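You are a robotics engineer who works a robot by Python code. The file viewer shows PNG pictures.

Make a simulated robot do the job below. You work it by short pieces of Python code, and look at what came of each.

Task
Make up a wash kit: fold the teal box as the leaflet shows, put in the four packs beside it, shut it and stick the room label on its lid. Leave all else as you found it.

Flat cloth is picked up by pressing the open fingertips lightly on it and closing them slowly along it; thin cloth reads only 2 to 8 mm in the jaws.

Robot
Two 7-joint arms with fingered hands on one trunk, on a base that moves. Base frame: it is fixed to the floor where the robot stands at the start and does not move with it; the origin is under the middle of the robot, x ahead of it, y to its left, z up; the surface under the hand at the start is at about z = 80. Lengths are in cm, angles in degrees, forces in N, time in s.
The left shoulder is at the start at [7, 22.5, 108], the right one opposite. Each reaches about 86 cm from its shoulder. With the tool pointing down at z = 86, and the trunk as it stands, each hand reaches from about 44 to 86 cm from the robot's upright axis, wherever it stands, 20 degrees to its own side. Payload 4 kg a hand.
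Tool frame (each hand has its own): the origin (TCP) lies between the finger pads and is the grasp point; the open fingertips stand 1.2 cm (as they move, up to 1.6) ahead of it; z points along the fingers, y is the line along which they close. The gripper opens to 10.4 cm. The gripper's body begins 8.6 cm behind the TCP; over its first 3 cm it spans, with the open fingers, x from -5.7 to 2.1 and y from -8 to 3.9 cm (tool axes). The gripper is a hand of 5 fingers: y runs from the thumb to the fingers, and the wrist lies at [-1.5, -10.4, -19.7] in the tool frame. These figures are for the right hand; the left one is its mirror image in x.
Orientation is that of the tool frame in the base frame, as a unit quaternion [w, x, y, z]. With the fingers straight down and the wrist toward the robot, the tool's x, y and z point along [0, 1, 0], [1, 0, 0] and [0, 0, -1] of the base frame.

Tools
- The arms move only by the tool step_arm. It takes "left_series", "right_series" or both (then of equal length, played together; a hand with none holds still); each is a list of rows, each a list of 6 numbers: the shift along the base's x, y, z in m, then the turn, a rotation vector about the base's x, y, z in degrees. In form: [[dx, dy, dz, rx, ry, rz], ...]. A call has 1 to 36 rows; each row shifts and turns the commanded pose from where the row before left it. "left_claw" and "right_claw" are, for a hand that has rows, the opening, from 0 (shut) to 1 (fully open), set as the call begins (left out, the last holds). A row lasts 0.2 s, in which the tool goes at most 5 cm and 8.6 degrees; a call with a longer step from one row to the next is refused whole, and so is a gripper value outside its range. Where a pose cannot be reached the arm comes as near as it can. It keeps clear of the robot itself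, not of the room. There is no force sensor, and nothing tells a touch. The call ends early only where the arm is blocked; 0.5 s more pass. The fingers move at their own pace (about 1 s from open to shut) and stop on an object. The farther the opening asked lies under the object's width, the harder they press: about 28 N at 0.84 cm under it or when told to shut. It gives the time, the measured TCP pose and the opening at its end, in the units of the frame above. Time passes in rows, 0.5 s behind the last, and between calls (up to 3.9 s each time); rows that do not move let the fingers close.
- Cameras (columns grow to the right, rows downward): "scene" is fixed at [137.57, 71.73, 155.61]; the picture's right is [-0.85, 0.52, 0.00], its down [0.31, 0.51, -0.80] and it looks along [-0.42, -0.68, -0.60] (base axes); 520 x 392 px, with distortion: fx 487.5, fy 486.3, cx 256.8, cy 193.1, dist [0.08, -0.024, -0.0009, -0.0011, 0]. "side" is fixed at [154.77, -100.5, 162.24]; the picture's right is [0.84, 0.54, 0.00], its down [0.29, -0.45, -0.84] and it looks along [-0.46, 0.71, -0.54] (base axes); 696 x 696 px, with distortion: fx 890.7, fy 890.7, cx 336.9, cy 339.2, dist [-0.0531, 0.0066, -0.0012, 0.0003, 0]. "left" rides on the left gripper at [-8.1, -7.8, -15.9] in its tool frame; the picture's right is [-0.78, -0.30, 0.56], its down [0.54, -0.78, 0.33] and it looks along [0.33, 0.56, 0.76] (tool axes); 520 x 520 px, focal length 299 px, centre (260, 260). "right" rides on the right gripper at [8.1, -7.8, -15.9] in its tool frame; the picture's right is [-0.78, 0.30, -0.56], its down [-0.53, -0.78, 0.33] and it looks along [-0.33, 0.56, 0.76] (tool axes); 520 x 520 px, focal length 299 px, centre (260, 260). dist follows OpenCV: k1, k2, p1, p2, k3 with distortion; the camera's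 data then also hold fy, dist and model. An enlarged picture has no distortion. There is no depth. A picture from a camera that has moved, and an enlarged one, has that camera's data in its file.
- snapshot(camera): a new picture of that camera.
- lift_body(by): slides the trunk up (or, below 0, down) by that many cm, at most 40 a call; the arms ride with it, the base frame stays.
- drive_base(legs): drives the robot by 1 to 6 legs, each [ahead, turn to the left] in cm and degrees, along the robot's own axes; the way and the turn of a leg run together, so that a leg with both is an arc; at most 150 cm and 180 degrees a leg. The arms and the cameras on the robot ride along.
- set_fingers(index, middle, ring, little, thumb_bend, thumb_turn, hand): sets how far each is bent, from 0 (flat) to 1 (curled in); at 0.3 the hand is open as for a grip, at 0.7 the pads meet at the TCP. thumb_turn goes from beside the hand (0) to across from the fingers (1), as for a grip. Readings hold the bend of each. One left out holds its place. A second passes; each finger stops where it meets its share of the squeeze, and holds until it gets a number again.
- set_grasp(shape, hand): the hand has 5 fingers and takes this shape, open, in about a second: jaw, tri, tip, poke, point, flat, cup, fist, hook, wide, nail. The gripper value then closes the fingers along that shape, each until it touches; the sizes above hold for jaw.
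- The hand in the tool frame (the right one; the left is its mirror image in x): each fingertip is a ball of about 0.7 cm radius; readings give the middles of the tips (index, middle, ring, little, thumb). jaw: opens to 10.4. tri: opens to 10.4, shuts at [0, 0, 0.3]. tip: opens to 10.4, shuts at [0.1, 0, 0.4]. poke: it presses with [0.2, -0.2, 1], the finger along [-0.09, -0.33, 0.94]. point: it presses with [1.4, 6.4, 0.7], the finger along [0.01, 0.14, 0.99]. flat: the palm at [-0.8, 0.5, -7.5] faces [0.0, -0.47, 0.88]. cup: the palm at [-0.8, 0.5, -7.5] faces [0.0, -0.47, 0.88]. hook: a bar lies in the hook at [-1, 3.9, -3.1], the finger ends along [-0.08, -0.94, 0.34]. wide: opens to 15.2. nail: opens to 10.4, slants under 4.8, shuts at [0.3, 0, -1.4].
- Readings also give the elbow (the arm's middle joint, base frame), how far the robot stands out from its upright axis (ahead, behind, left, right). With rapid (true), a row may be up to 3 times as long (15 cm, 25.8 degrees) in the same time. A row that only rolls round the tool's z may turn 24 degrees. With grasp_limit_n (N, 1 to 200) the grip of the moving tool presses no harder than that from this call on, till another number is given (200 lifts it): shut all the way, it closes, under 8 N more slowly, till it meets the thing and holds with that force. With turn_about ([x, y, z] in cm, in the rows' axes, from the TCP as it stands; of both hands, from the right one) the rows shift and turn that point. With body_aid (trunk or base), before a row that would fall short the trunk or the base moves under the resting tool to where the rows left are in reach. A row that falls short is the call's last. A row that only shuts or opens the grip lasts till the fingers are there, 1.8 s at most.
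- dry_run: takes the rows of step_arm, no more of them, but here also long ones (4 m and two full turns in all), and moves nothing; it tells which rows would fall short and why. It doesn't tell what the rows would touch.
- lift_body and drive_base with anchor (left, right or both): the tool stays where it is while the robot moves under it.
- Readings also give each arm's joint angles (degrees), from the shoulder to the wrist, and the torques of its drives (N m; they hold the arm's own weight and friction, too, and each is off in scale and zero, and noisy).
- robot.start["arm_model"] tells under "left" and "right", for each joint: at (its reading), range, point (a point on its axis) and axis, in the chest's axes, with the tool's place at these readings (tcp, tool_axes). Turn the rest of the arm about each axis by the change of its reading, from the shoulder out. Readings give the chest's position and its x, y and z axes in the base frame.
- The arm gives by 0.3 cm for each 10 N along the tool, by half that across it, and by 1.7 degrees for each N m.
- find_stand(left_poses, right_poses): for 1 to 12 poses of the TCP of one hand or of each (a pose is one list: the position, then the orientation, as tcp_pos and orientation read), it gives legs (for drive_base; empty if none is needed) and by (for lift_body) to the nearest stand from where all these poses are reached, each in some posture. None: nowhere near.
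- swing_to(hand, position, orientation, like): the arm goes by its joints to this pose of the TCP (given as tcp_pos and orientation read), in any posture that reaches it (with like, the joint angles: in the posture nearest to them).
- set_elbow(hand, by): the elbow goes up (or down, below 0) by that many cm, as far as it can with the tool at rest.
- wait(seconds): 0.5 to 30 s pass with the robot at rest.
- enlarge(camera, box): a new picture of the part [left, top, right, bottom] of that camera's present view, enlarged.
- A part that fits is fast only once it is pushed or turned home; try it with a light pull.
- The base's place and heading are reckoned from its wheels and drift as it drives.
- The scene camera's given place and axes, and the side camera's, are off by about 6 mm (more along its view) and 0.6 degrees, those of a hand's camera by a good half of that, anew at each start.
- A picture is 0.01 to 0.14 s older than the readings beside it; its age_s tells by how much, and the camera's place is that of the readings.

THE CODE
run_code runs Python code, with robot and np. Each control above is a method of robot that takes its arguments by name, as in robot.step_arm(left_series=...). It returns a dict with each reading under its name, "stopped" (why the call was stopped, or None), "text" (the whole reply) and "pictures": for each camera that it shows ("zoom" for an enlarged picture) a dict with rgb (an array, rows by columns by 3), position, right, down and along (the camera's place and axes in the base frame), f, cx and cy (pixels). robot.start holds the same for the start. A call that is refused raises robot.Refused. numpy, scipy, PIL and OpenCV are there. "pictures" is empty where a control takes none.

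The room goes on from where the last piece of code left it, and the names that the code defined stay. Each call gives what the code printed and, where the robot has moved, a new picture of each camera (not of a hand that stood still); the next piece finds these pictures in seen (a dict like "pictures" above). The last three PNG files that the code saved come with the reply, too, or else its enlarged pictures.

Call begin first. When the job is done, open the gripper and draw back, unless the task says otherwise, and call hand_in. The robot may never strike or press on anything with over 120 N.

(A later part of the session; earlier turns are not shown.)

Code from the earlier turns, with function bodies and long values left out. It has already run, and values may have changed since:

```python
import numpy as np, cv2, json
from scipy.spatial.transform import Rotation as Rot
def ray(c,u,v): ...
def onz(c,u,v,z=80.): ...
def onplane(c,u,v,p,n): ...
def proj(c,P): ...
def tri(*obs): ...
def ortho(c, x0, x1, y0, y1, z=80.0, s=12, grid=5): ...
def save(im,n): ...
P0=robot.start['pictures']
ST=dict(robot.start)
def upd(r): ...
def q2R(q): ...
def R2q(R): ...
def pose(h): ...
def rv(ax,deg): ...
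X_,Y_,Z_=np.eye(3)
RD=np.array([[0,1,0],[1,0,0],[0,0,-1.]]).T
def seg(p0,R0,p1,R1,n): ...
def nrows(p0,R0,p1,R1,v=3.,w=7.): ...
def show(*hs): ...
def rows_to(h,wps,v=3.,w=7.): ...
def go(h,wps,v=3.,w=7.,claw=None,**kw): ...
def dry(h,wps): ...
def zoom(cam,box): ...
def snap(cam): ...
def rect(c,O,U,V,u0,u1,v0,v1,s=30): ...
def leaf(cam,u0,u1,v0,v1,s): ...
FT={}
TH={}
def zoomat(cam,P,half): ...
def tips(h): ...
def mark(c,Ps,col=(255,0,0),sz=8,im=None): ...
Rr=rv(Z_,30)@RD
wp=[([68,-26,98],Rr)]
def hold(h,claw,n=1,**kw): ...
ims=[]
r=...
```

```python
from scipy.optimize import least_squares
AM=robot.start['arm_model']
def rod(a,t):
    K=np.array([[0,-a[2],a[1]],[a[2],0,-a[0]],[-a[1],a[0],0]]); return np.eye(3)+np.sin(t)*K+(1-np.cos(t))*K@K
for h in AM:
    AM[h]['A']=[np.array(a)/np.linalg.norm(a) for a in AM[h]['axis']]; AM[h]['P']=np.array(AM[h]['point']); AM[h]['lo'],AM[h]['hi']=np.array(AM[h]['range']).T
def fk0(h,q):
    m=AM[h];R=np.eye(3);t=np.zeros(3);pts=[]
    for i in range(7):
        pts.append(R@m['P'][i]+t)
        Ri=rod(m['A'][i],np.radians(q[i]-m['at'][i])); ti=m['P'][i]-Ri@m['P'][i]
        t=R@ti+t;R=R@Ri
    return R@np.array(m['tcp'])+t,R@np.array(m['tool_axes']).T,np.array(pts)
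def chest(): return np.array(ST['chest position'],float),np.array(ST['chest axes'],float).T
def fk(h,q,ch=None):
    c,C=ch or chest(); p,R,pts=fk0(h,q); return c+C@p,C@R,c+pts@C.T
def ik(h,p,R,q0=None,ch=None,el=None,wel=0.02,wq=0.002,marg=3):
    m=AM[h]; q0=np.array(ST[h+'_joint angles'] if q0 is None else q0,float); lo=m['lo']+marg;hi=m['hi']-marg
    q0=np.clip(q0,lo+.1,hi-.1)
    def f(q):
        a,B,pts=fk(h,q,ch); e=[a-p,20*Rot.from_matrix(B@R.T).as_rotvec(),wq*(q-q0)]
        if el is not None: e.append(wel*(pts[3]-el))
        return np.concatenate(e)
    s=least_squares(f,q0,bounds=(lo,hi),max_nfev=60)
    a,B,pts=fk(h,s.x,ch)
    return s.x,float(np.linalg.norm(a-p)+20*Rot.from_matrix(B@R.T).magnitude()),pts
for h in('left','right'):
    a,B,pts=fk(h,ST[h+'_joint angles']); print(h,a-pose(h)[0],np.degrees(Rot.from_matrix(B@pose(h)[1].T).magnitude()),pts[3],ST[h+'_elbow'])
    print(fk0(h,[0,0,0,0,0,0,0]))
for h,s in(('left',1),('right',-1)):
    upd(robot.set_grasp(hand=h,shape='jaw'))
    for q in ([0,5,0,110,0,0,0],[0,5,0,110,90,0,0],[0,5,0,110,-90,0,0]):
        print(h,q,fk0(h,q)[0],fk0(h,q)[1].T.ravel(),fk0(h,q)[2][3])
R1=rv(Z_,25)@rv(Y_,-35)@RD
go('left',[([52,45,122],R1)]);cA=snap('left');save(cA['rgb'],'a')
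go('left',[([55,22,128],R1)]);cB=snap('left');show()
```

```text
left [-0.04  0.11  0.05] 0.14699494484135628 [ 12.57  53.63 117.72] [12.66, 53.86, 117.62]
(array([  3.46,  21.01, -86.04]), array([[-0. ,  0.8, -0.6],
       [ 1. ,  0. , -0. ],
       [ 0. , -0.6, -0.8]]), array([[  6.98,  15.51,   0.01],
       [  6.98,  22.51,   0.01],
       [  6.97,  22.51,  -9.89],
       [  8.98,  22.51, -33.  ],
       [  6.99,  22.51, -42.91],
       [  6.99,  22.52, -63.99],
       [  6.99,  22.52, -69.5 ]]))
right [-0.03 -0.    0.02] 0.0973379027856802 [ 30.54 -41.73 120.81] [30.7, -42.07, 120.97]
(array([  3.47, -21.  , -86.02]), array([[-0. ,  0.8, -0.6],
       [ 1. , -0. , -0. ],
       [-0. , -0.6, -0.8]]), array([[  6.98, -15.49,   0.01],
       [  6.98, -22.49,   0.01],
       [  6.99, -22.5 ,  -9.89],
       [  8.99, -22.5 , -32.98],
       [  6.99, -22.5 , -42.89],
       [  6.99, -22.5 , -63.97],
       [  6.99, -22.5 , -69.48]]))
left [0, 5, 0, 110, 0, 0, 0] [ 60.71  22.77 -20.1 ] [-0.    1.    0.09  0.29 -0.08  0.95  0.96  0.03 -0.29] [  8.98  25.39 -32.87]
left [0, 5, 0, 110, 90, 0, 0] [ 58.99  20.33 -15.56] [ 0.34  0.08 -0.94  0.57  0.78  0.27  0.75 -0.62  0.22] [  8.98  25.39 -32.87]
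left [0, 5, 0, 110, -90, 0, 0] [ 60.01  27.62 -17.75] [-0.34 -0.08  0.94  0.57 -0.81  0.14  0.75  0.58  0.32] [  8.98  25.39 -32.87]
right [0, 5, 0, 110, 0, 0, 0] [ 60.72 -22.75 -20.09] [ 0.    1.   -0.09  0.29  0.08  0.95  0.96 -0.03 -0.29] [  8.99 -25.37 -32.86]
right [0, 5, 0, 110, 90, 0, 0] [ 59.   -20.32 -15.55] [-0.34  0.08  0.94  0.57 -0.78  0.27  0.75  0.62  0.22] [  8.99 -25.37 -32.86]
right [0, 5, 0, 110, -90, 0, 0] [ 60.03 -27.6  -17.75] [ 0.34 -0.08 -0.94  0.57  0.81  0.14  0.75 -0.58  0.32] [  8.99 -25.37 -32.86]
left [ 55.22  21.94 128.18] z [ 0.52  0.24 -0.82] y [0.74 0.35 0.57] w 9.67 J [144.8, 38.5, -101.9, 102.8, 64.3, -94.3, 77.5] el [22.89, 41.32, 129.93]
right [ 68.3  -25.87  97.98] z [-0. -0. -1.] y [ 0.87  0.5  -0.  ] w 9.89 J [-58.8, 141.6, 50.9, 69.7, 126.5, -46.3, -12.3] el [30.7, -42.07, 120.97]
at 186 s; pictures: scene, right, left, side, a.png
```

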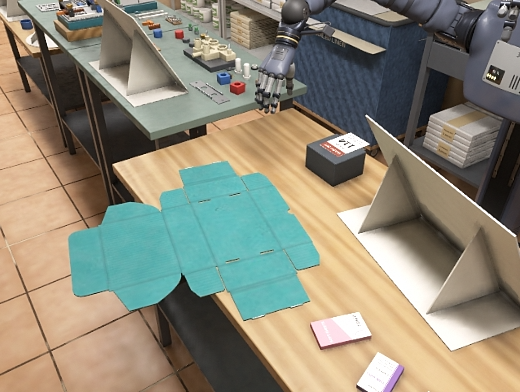

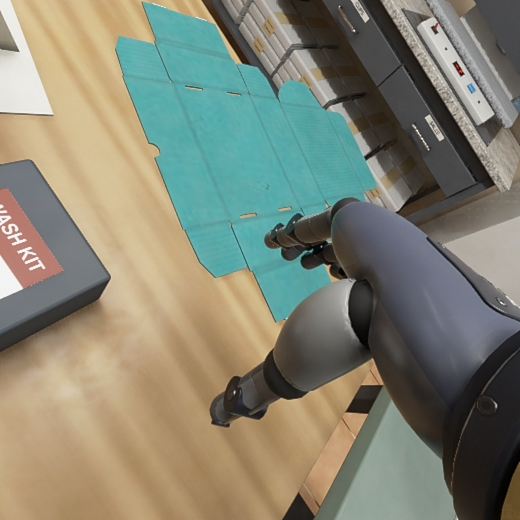

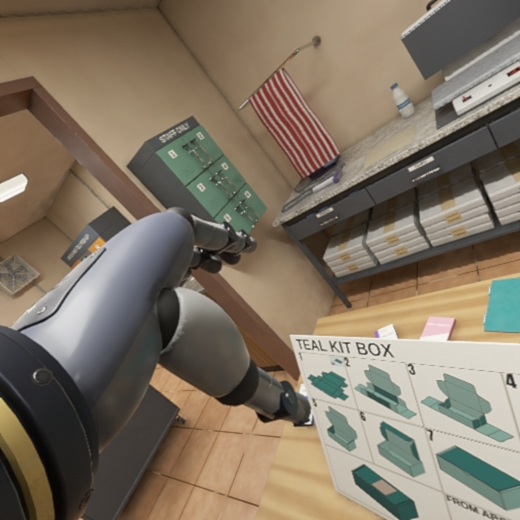

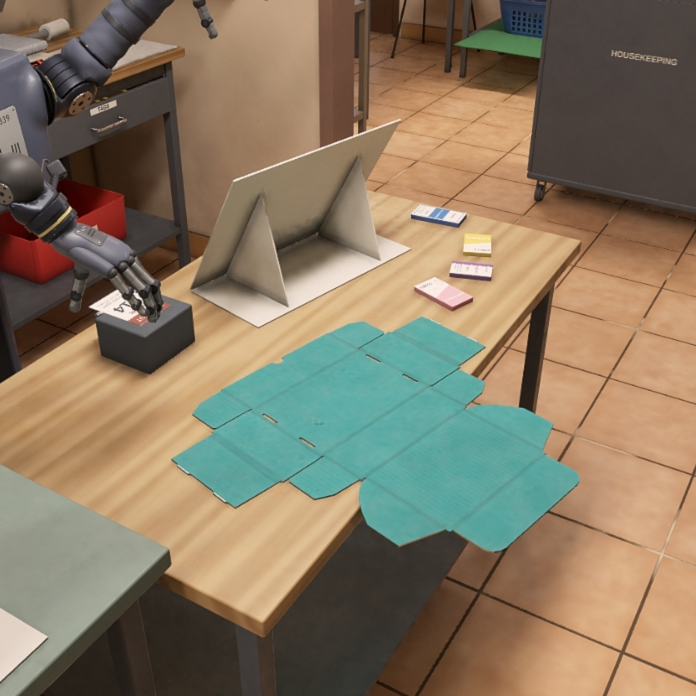

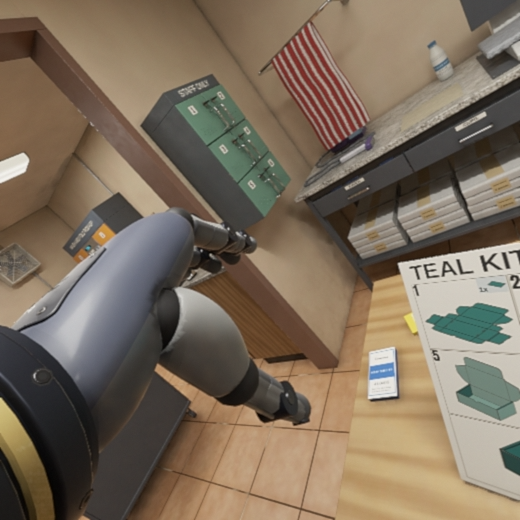

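```python
print('locker top front left',tri((cA,163,94),(cB,153,138)))
print('locker top front right',tri((cA,212,73),(cB,192,116)))
print('locker top back left',tri((cA,141,125),(cB,128,166)), onplane(cA,141,125,[0,141,0],Y_))
print('locker bottom front right',tri((cA,290,180),(cB,267,209)))
print('counter corner',tri((cA,295,198),(cB,273,221)))
print('counter leg',tri((cA,371,288),(cB,350,306)),onz(cA,371,288,0),onz(cB,350,306,0))
print('jamb',onz(cA,335,367,0),onz(cA,318,368,0))
cr=seen['right']
print('counter right end',onz(cr,503,192,90),onz(cr,388,0,90))
```

```text
locker top front left (array([167.73, 134.9 , 170.95]), [1.37, 1.37])
locker top front right (array([186.23, 119.  , 165.68]), [0.04, 0.04])
locker top back left (array([149.02, 141.74, 166.3 ]), [0.17, 0.17]) [148.19 141.   166.19]
locker bottom front right (array([189.  , 121.2 , 100.25]), [0.27, 0.27])
counter corner (array([204.76, 135.87,  86.09]), [0.35, 0.35])
counter leg (array([205.48, 130.42,  -2.8 ]), [1.57, 1.57]) [204.19 129.92   0.  ] [200.21 126.23   0.  ]
jamb [139.46 142.94   0.  ] [139.5  155.75   0.  ]
counter right end [183.51 -46.87  90.  ] [184.1   27.49  90.  ]
at 186 s; pictures: none, as the robot has not moved
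```

```python
upd(robot.lift_body(by=22))
for q in ([-15,3,-20,135,0,0,0],[-15,3,20,135,0,0,0],[-15,3,-20,138,0,-30,0],[-15,3,-20,138,0,30,0],[-5,3,-20,140,0,30,0]):
    for h in('left','right'):
        p,R,pts=fk0(h,q); print(h,q,p,'z',R[:,2],'el',pts[3],'wr',pts[5])
```

```text
left [-15, 3, -20, 135, 0, 0, 0] [ 45.82   6.25 -10.66] z [ 0.93 -0.35 -0.12] el [  0.26  23.55 -32.35] wr [ 26.63  14.52 -18.64]
right [-15, 3, -20, 135, 0, 0, 0] [ 45.83  -6.22 -10.66] z [ 0.93  0.35 -0.12] el [  0.27 -23.54 -32.34] wr [ 26.63 -14.5  -18.64]
left [-15, 3, 20, 135, 0, 0, 0] [47.21 35.9  -9.43] z [ 0.94  0.33 -0.09] el [  0.28  24.92 -32.28] wr [ 26.85  31.83 -17.76]
right [-15, 3, 20, 135, 0, 0, 0] [ 47.23 -35.88  -9.42] z [ 0.94 -0.33 -0.09] el [  0.29 -24.91 -32.27] wr [ 26.87 -31.8  -17.76]
left [-15, 3, -20, 138, 0, -30, 0] [ 46.23   5.71 -19.55] z [ 0.77 -0.31 -0.56] el [  0.26  23.55 -32.35] wr [ 25.94  14.84 -17.2 ]
right [-15, 3, -20, 138, 0, -30, 0] [ 46.24  -5.69 -19.55] z [ 0.77  0.31 -0.56] el [  0.27 -23.54 -32.34] wr [ 25.95 -14.81 -17.2 ]
left [-15, 3, -20, 138, 0, 30, 0] [38.06  9.59  0.85] z [ 0.85 -0.29  0.44] el [  0.26  23.55 -32.35] wr [ 25.94  14.84 -17.2 ]
right [-15, 3, -20, 138, 0, 30, 0] [38.07 -9.56  0.86] z [0.85 0.29 0.44] el [  0.27 -23.54 -32.34] wr [ 25.95 -14.81 -17.2 ]
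left [-5, 3, -20, 140, 0, 30, 0] [36.12 10.05  7.41] z [ 0.74 -0.29  0.61] el [  5.98  23.55 -33.03] wr [ 27.98  15.06 -12.81]
right [-5, 3, -20, 140, 0, 30, 0] [ 36.13 -10.02   7.42] z [0.74 0.29 0.61] el [  5.99 -23.54 -33.01] wr [ 27.99 -15.03 -12.81]
at 191 s; pictures: scene, right, left, side
```

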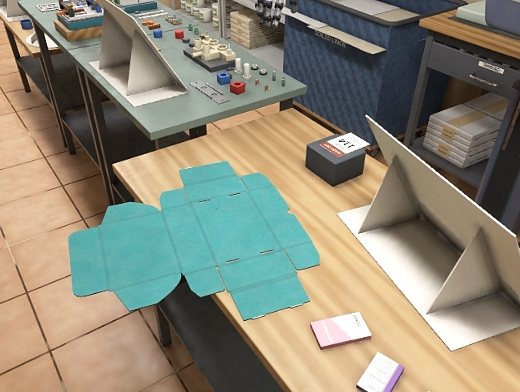

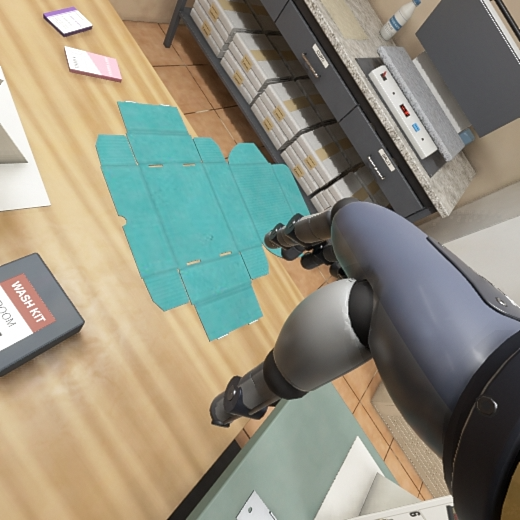

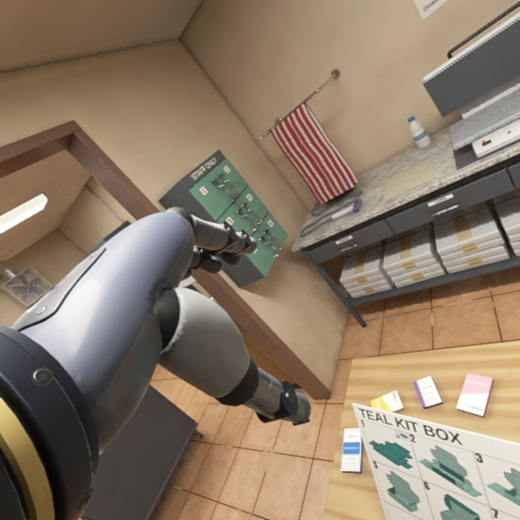

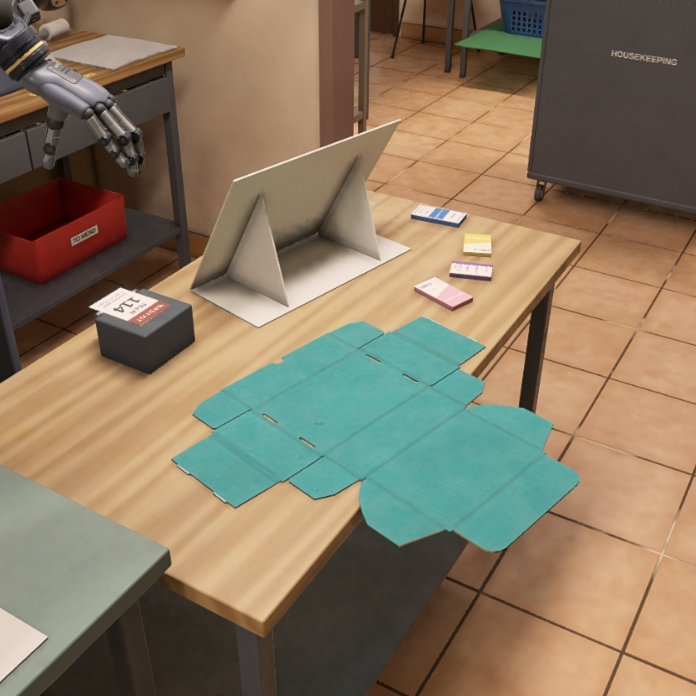

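```python
upd(robot.lift_body(by=8))
QT=[-20,3,-10,136,0,-55,0]
def swing(h,p,R,like=None):
    a=dict(hand=h,position=[float(x) for x in p],orientation=R2q(R))
    if like is not None: a['like']=[float(x) for x in like]
    return upd(robot.swing_to(**a))
def swingq(h,q):
    p,R,_=fk(h,q); return swing(h,p,R,q)
for h in('left','right'):
    print(fk(h,QT)[0],fk(h,QT)[1][:,2])
    r=swingq(h,QT)
show(); print(ST['stands out'],ST['chest position'])
```

```text
[ 42.89  14.   104.25] [ 0.39 -0.08 -0.92]
[ 42.88 -14.02 104.29] [ 0.4   0.08 -0.91]
left [ 42.99  13.96 104.31] z [ 0.39 -0.09 -0.92] y [ 0.9  -0.16  0.4 ] w 9.67 J [-19.7, 3.4, -10.0, 136.0, 0.4, -55.3, 0.2] el [-2.15, 24.21, 106.52]
right [ 42.88 -14.09 104.23] z [ 0.4   0.08 -0.91] y [0.9  0.16 0.41] w 9.89 J [-19.9, 3.4, -10.1, 136.1, 0.1, -54.9, 0.3] el [-2.32, -24.43, 106.21]
[49.8, 27.0, 30.8, 30.8] [0.06, -0.04, 138.08]
at 206 s; pictures: scene, right, left, side
```

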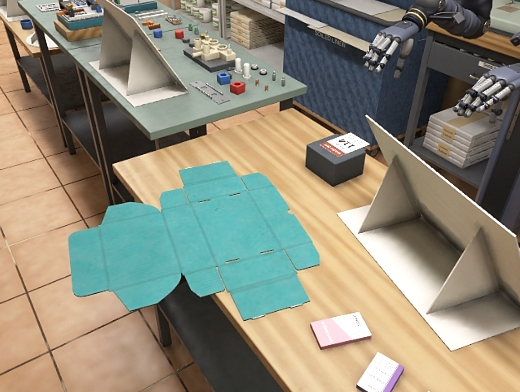

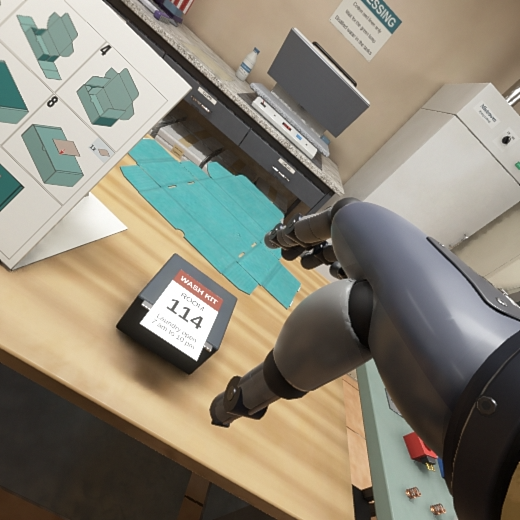

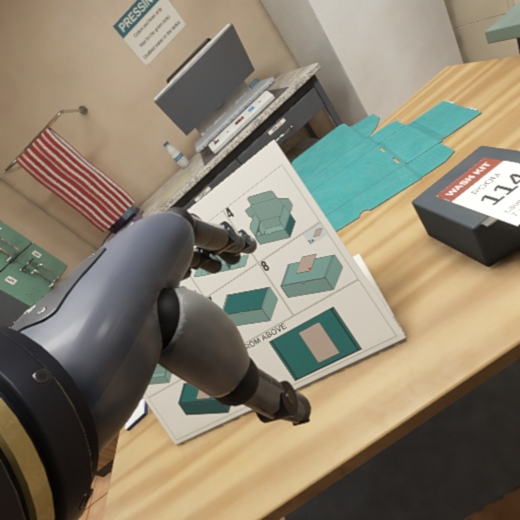

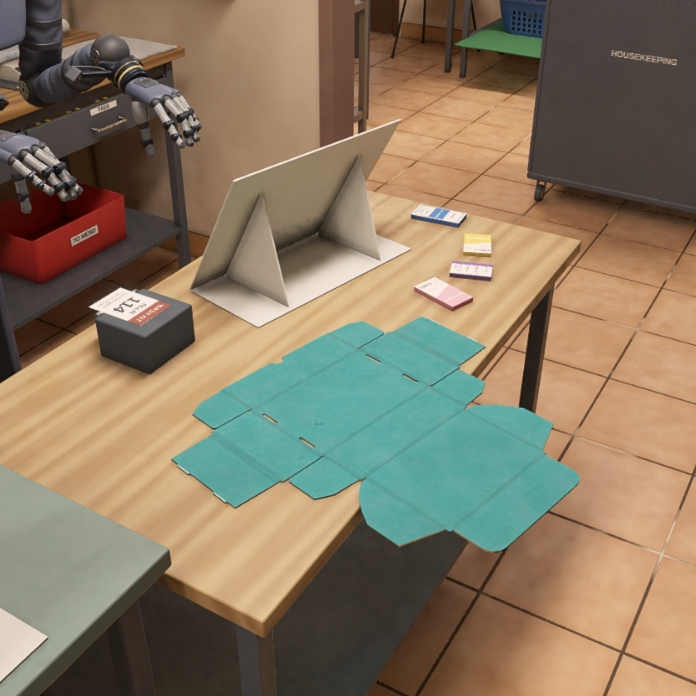

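```python
QT=[-33,3,-12,141,0,-50,0]
for h in('left','right'): r=swingq(h,QT)
show(); print(ST['stands out'])
r=upd(robot.drive_base(legs=[[0,85],[66,0]])); print(ST['robot x, y, heading'])
if not r['stopped']:
    r=upd(robot.drive_base(legs=[[57.8,-85]])); print(ST['robot x, y, heading'])
```

```text
left [ 36.29  12.32 102.52] z [ 0.34 -0.14 -0.93] y [ 0.92 -0.16  0.36] w 9.67 J [-32.8, 3.6, -12.4, 141.1, -0.7, -50.1, 1.1] el [-9.35, 23.96, 108.89]
right [ 36.37 -12.44 102.56] z [ 0.34  0.14 -0.93] y [0.92 0.17 0.36] w 9.89 J [-32.5, 3.8, -12.4, 141.2, -0.4, -50.6, 1.2] el [-8.93, -24.44, 109.24]
[43.4, 27.0, 30.8, 30.8]
[6.07, 63.04, 84.5]
[46.16, 97.98, -2.1]
at 222 s; pictures: scene, right, left, side
```

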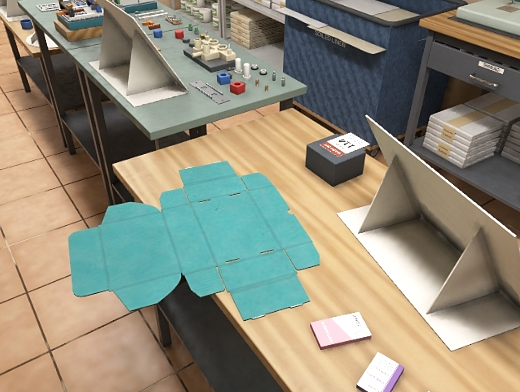

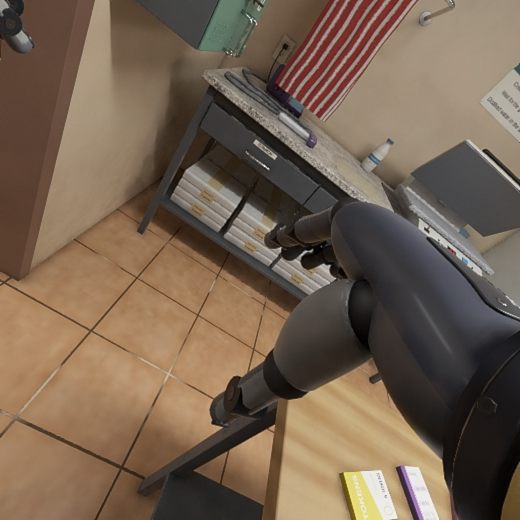

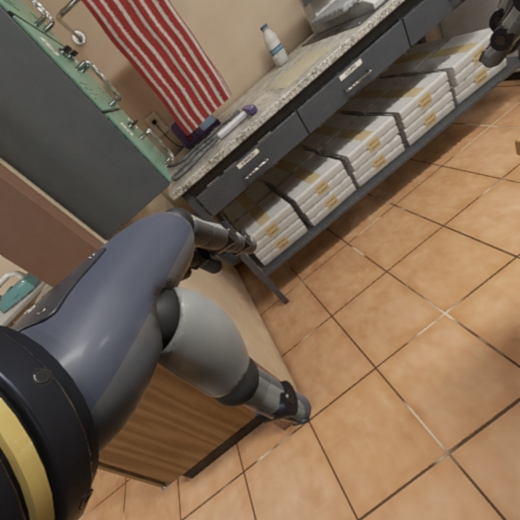

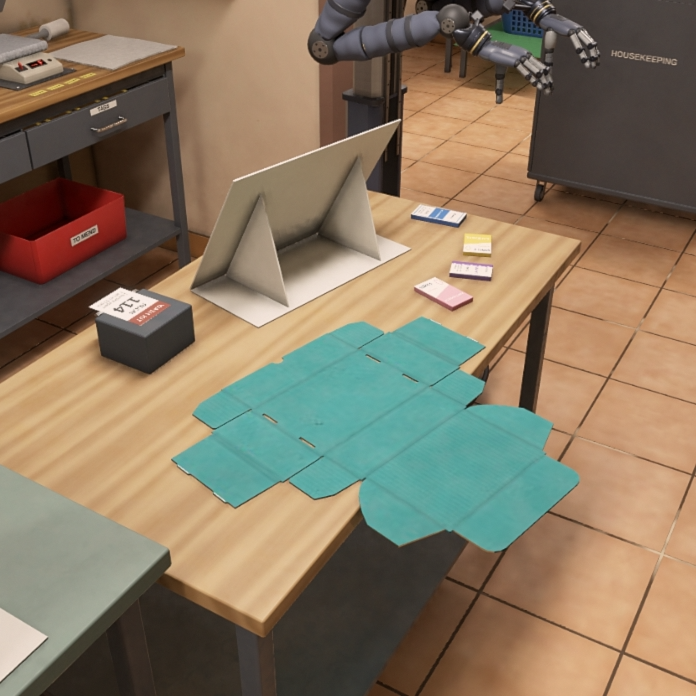

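```python
cr=seen['right'];cl=seen['left']
print('leg foot',onz(cr,144,494,0),onz(cr,138,489,0),'shelf',onz(cr,168,474,15),onz(cr,150,519,15))
print('table edge',onz(cr,279,402,80),onz(cr,262,519,80))
print('jamb',onz(cr,20,279,0),'counter leg',onz(cr,140,233,0),onz(cl,286,303,0))
print('locker corner bottom',tri((cr,198,49),(cl,170,182)))
print('locker bottom back',onplane(cl,108,243,[0,141,0],Y_))
for z in (98,100,102): print(onz(cl,170,182,z),onz(cr,198,49,z))
print('counter corner',tri((cr,204,72),(cl,168,192)))
```

```text
leg foot [99.45 61.03  0.  ] [99.82 63.43  0.  ] shelf [101.88  60.76  15.  ] [91.43 60.49 15.  ]
table edge [94.17 68.12 80.  ] [80.36 67.62 80.  ]
jamb [137.41 138.9    0.  ] counter leg [196.23 124.28   0.  ] [197.01 126.59   0.  ]
locker corner bottom (array([146.59, 118.43, 100.43]), [0.07, 0.07])
locker bottom back [145.62 141.    99.2 ]
[159.16 120.53  98.  ] [160.   123.32  98.  ]
[148.52 118.75 100.  ] [149.26 119.4  100.  ]
[137.89 116.97 102.  ] [138.51 115.47 102.  ]
counter corner (array([188.83, 128.71,  89.02]), [1.07, 1.07])
at 222 s; pictures: none, as the robot has not moved
```

```python
r=upd(robot.drive_base(legs=[[45,0]])); print(ST['robot x, y, heading'])
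cr=snap('right');cl=snap('left')
save(mark(cl,[[146.5,118.4,100.4],[196.5,125,0]]),'a');save(mark(cr,[[146.5,118.4,100.4],[196.5,125,0],[137.4,138.9,0]]),'b')
```

```text
[89.87, 96.54, -2.6]
at 227 s; pictures: scene, right, left, side, a.png, b.png
```

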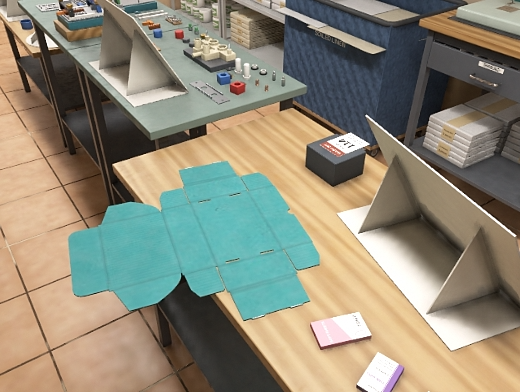

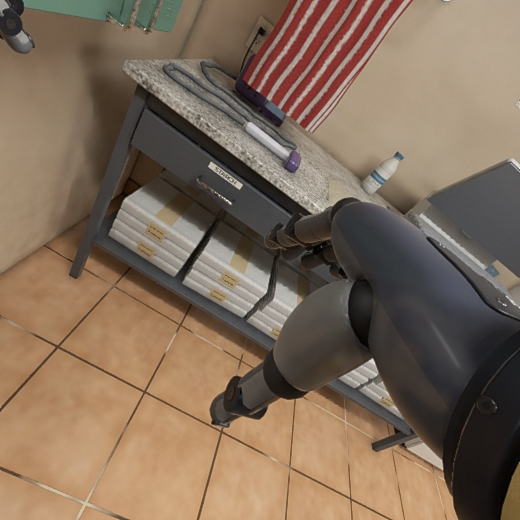

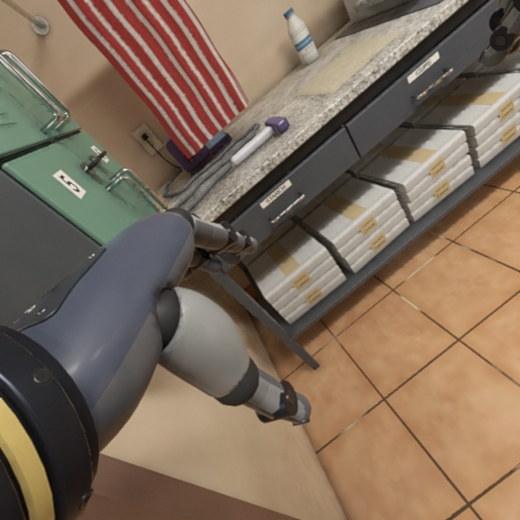

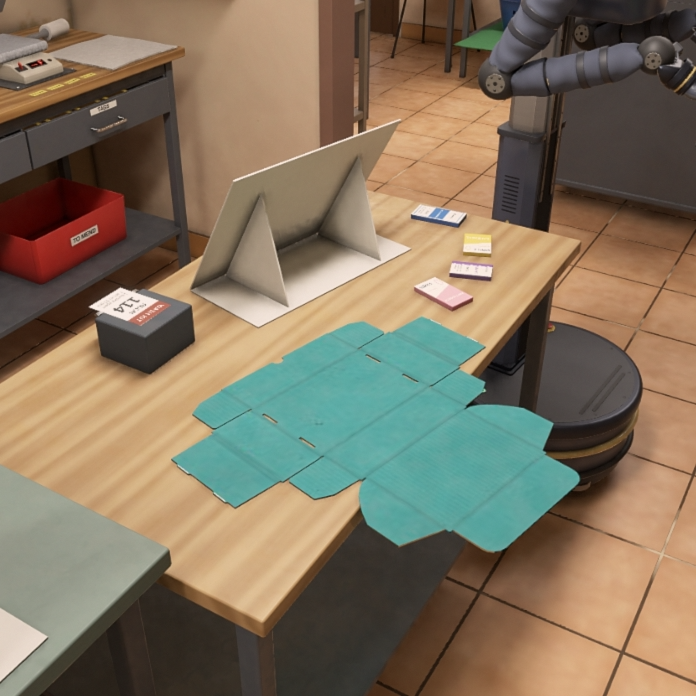

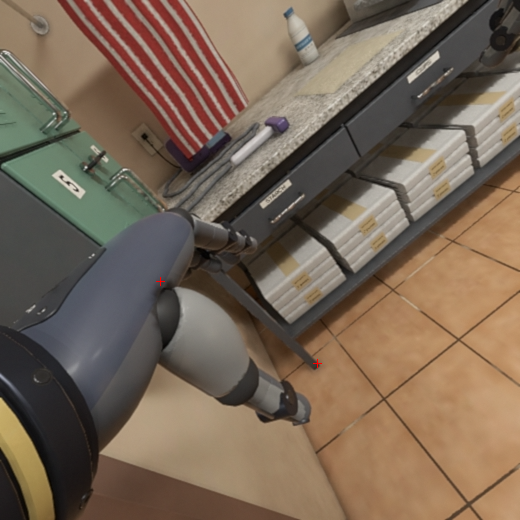

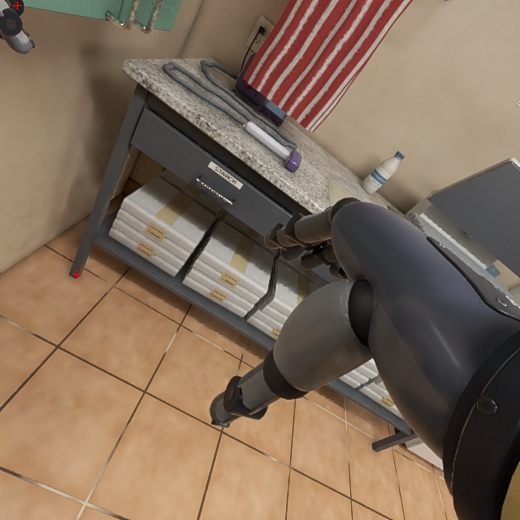

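```python
for leg in ([13,0],[15,-25],[15.5,-26]):
    r=upd(robot.drive_base(legs=[leg])); x,y,hd=ST['robot x, y, heading']; print(x,y,hd,'leg dist',np.hypot(x-103.5,y-63.5),'locker',np.hypot(x-146.5,y-118.4))
    if r['stopped']: break
```

```text
102.68 95.91 -2.6 leg dist 32.420371682014995 locker 49.25436528877415
117.11 92.33 -27.4 leg dist 31.881044524921073 locker 39.28634622868358
128.51 82.25 -53.8 leg dist 31.25800057585257 locker 40.378987109634146
at 235 s; pictures: scene, right, left, side
```

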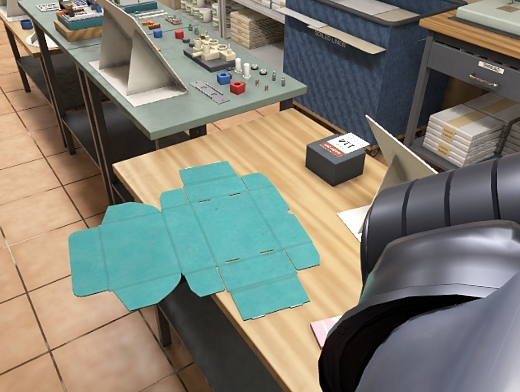

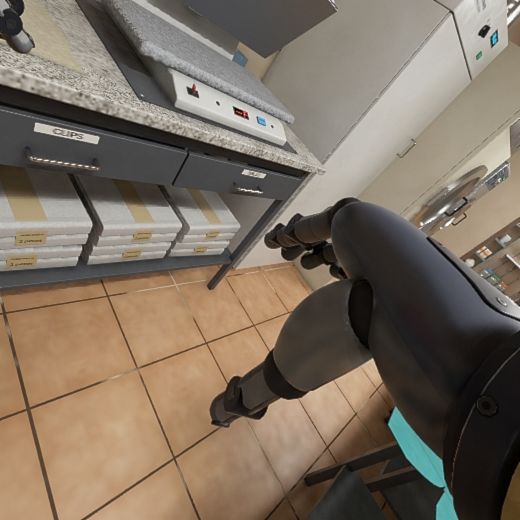

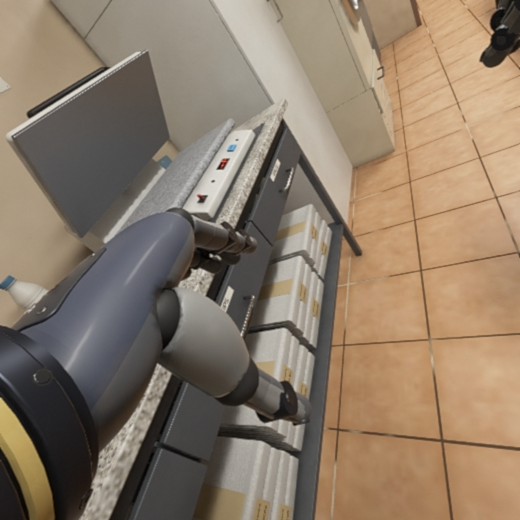

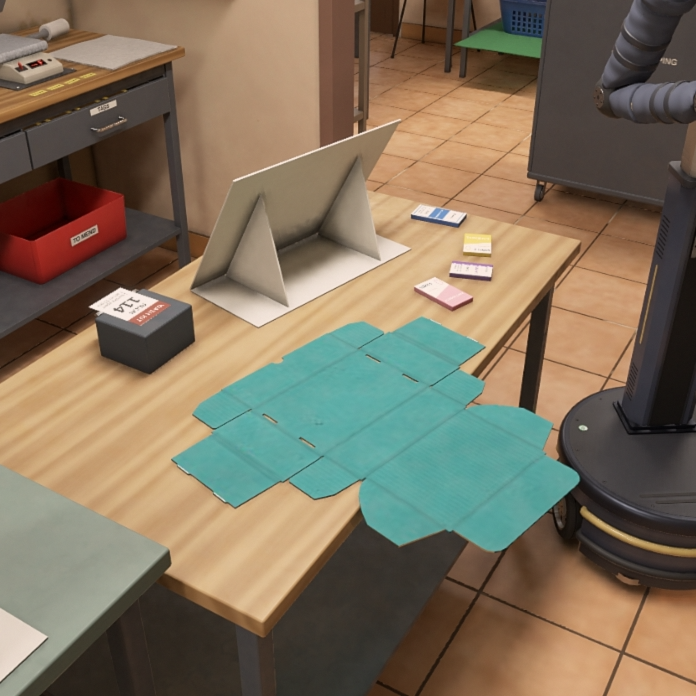

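```python
cr=seen['right'];cl=seen['left']
print('counter leg',onz(cr,210,288,0),onz(cl,359,255,0),'top corner',tri((cr,324,170),(cl,286,101)))
print('table leg',onz(cr,306,484,0))
r=upd(robot.drive_base(legs=[[43,0],[20,-36]])); print(ST['robot x, y, heading'])
x,y,hd=ST['robot x, y, heading']
if not r['stopped']:
    r=upd(robot.drive_base(legs=[[y+11,0]])); print(ST['robot x, y, heading'])
```

```text
counter leg [202.41 -46.49   0.  ] [203.58 -44.15  -0.  ] top corner (array([197.3 , -47.24,  87.73]), [0.8, 0.8])
table leg [101.71 -43.75   0.  ]
[158.49, 29.9, -90.5]
[158.39, -10.73, -89.4]
at 244 s; pictures: scene, right, left, side
```

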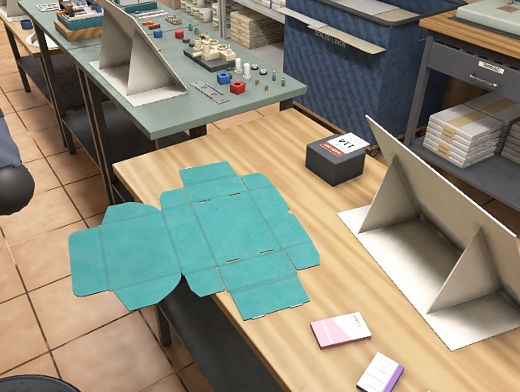

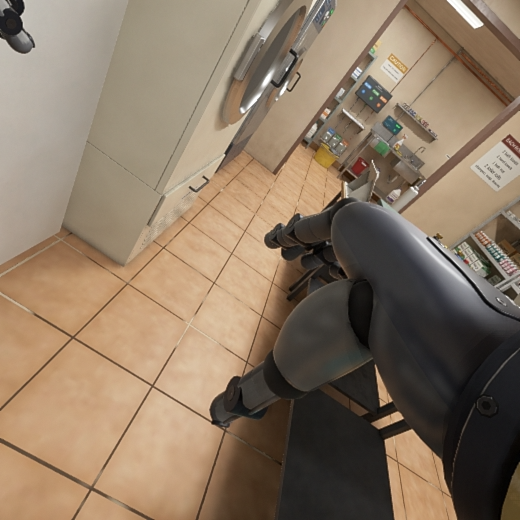

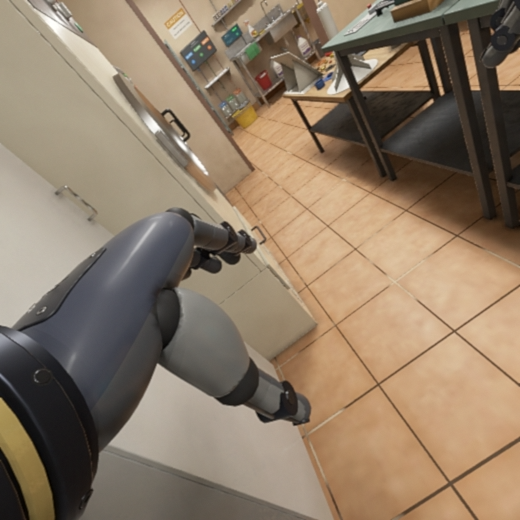

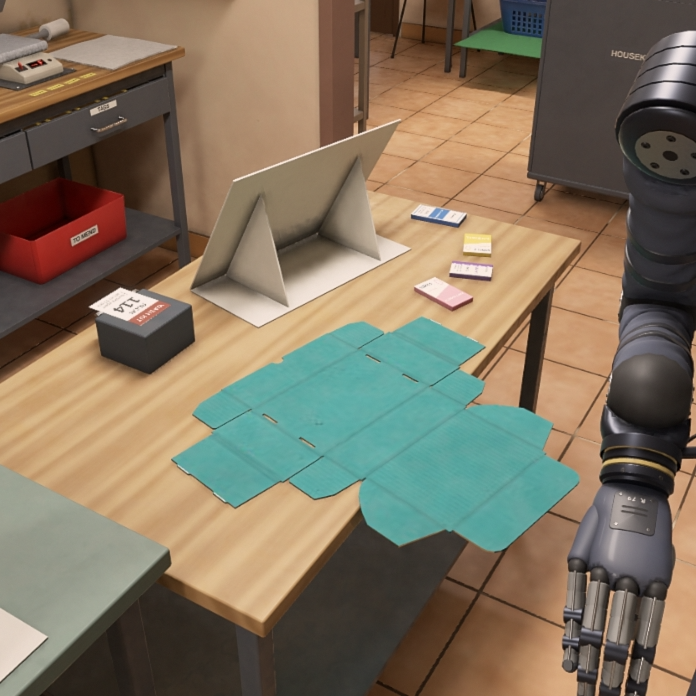

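```python
r=upd(robot.drive_base(legs=[[0,-90]])); print(ST['robot x, y, heading'],ST['chest position'],ST['chest axes'])
show()
```

```text
[158.5, -10.73, 179.4] [158.57, -10.84, 138.14] [[-1.0, 0.0052, 0.0], [-0.0052, -1.0, 0.0002], [0.0, 0.0002, 1.0]]
left [122.3  -23.05 102.56] z [-0.34  0.14 -0.93] y [-0.92  0.17  0.36] w 9.67 J [-32.9, 3.5, -12.5, 141.2, -0.8, -50.1, 1.1] el [167.77, -34.94, 109.16]
right [122.41   1.51 102.43] z [-0.34 -0.14 -0.93] y [-0.92 -0.16  0.36] w 9.89 J [-32.7, 4.0, -12.4, 141.1, -0.3, -50.3, 1.2] el [167.95, 13.37, 109.24]
at 250 s; pictures: scene, right, left, side
```

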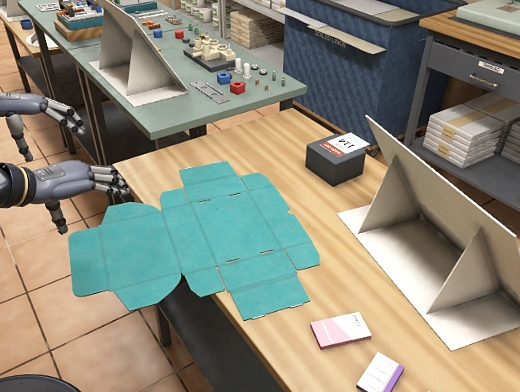

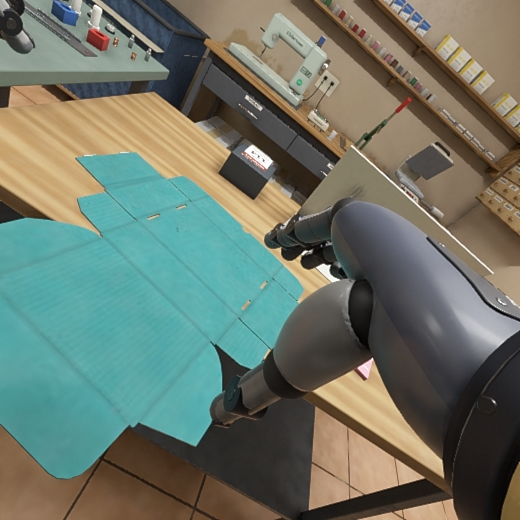

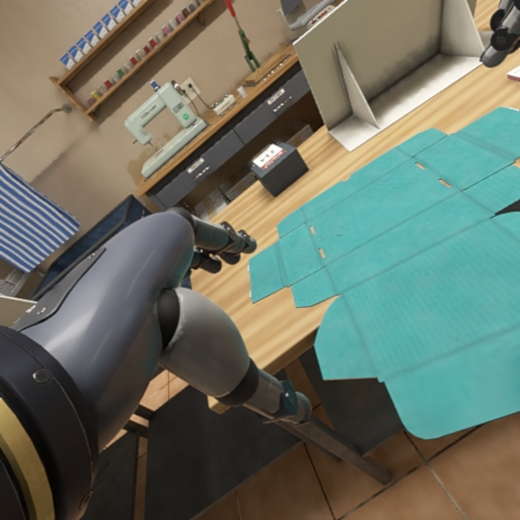

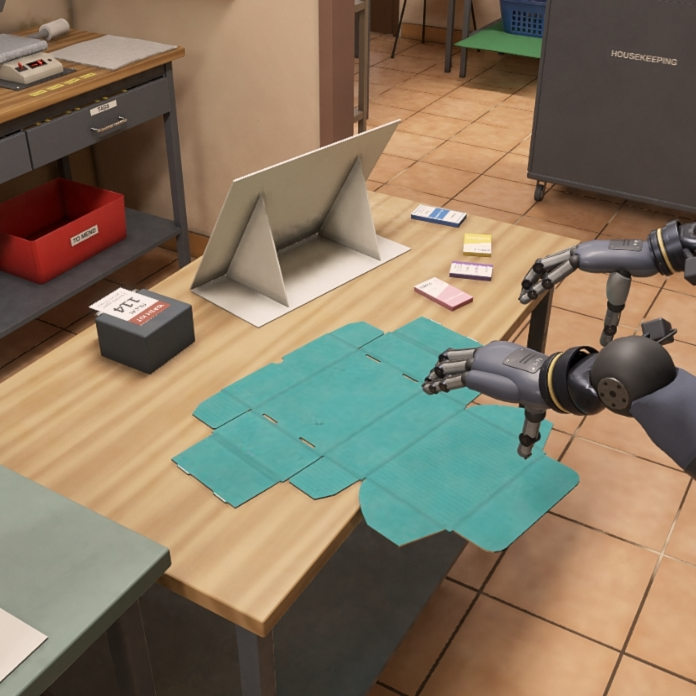

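```python
RB=rv(Z_,180)@RD
def ori(yaw=0,pitch=0,roll=0):
    # yaw: left turn from facing -x ; pitch>0: fingers tilt forward ; roll about the forward axis
    return rv(Z_,180+yaw)@rv(X_,roll)@rv(Y_,-pitch)@RD
def mirror(h): return 1 if h=='left' else -1
def swingik(h,p,R,q0=None,el=None):
    q,e,pts=ik(h,np.array(p,float),R,q0=q0,el=el)
    if e>0.5: print('ik err',e,q)
    return swing(h,p,R,q)
go('left',[([115,-35,125],ori())]); go('right',[([115,15,125],ori())]); show()
upd(robot.lift_body(by=-16)); show()
VIEWS=[]
PL={'left':[([100,-28,100],ori(0,-10)),([98,-30,110],ori(-25,-15)),([92,-18,104],ori(20,-25)),([105,-35,104],ori(-50,0)),([108,-22,108],ori(10,-25,-15))],
    'right':[([104,10,100],ori(0,-10)),([102,12,110],ori(25,-15)),([98,2,104],ori(-20,-25)),([108,16,104],ori(50,0)),([110,4,108],ori(-10,-25,15))]}
for h in PL:
    for p,R in PL[h]:
        q,e,pts=ik(h,np.array(p,float),R); print(h,p,round(e,2),q.round(),pts[3])
```

```text
left [121.61 -24.06 104.36] z [-0.32  0.13 -0.94] y [-0.93  0.15  0.33] w 9.67 J [-28.4, 6.6, -12.7, 143.9, -1.4, -58.1, 5.9] el [165.31, -36.92, 107.96]
right [121.83   2.52 104.31] z [-0.31 -0.12 -0.94] y [-0.93 -0.15  0.33] w 9.89 J [-28.4, 7.1, -12.5, 143.9, -0.8, -58.4, 5.9] el [165.68, 14.96, 107.97]
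left [121.56 -23.96  88.28] z [-0.32  0.13 -0.94] y [-0.93  0.15  0.34] w 9.67 J [-28.7, 6.6, -12.6, 143.5, -1.3, -57.4, 5.8] el [165.63, -36.78, 92.23]
right [121.72   2.61  88.26] z [-0.31 -0.12 -0.94] y [-0.93 -0.15  0.33] w 9.89 J [-28.6, 7.0, -12.5, 143.6, -0.8, -57.9, 5.8] el [165.5, 15.06, 92.22]
left [100, -28, 100] 0.0 [  43.    8.  -14.   99.   12. -112.   16.] [127.7  -37.41  99.61]
left [98, -30, 110] 0.0 [  66.   21.  -27.   83.   47. -112.    6.] [122.37 -44.53 111.2 ]
left [92, -18, 104] 0.01 [  70.  -12.   -6.   49.   -6. -109.   32.] [120.67 -26.05 112.82]
left [105, -35, 104] 0.0 [  40.   24.   -1.  105.   56. -110.  -24.] [130.76 -46.98 100.32]
left [108, -22, 108] 0.0 [  61.   29.  -37.  105.   65. -112.   66.] [124.79 -48.22 109.54]
right [104, 10, 100] 0.0 [  41.   22.  -19.  108.   28. -112.   26.] [130.23  23.59 100.19]
right [102, 12, 110] 0.0 [  64.   31.  -29.   93.   57. -112.   10.] [125.34  28.03 111.06]
right [98, 2, 104] 4.08 [  58.  -20.   13.   73.  -30. -112.   11.] [124.23   0.84 107.37]
right [108, 16, 104] 0.0 [  36.   30.    2.  109.   62. -110.  -23.] [133.5   28.04 100.12]
right [110, 4, 108] 0.0 [  59.   35.  -35.  110.   68. -112.   65.] [127.26  29.71 109.41]
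at 256 s; pictures: scene, right, left, side
```

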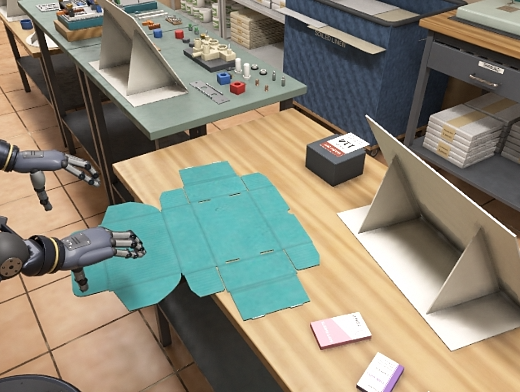

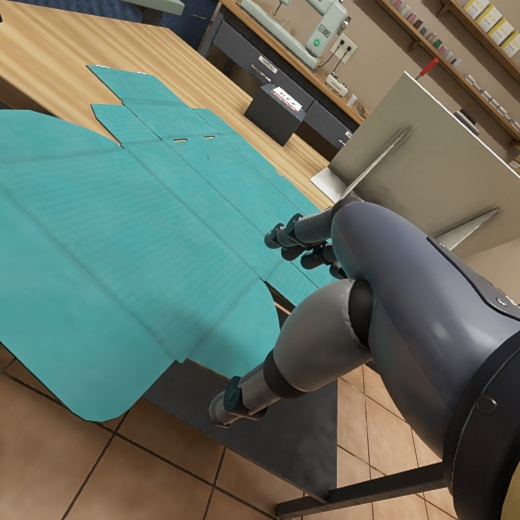

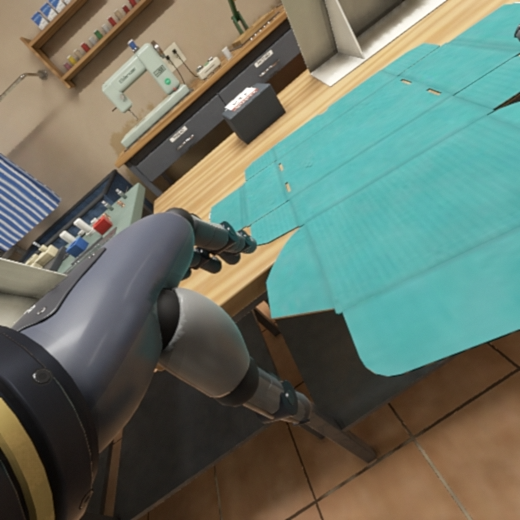

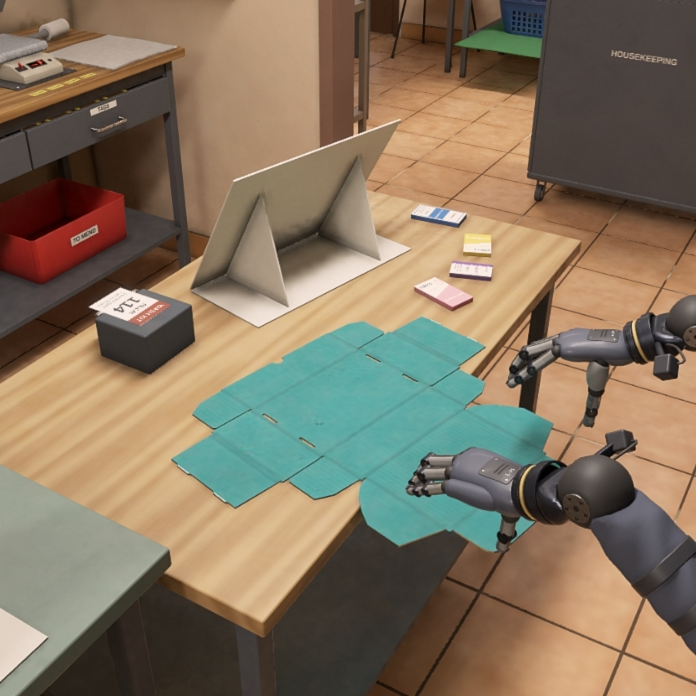

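```python
class Short(Exception): pass
def perr(h,p,R):
    a,B=pose(h); return float(np.linalg.norm(a-p)),float(np.degrees(Rot.from_matrix(B@R.T).magnitude()))
def go(h,wps,v=3.,w=7.,claw=None,tol=1.2,**kw):
    p,R=pose(h)
    for q,S in wps:
        if q is not None: p=np.array(q,float)
        if S is not None: R=S
    rows=rows_to(h,wps,v,w)
    for i in range(0,len(rows),36):
        a={h+'_series':rows[i:i+36]}
        if claw is not None: a[h+'_claw']=claw
        r=upd(robot.step_arm(**a,**kw))
        t=[l for l in r['text'].split('\n') if ':' not in l or 'short' in l or 'block' in l]
        if t: print('TXT',t)
        if r['stopped'] or any('short' in l for l in t): break
    e=perr(h,p,R)
    if e[0]>tol or e[1]>5: raise Short(f'{h} off by {e}')
    return r
for h,y in(('left',-32),('right',12)):
    go(h,[([112,y,102],ori(0,10))])
    r=upd(robot.set_elbow(hand=h,by=18))
show()
```

```text
TXT ['left hand out of reach, approached as far as the arm can: row 1 (row 1: joint 4 at its end (1 is at the shoulder); short by 2.3 cm and 2.0 degrees)']
Traceback (most recent call last):
  File "code24", line 22, in <module>
    go(h,[([112,y,102],ori(0,10))])
    ~~^^^^^^^^^^^^^^^^^^^^^^^^^^^^^
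  File "code24", line 19, in go
    if e[0]>tol or e[1]>5: raise Short(f'{h} off by {e}')
                           ^^^^^^^^^^^^^^^^^^^^^^^^^^^^^^
Short: left off by (18.282021223048616, 14.67474329081205)
at 259 s; pictures: scene, side
```

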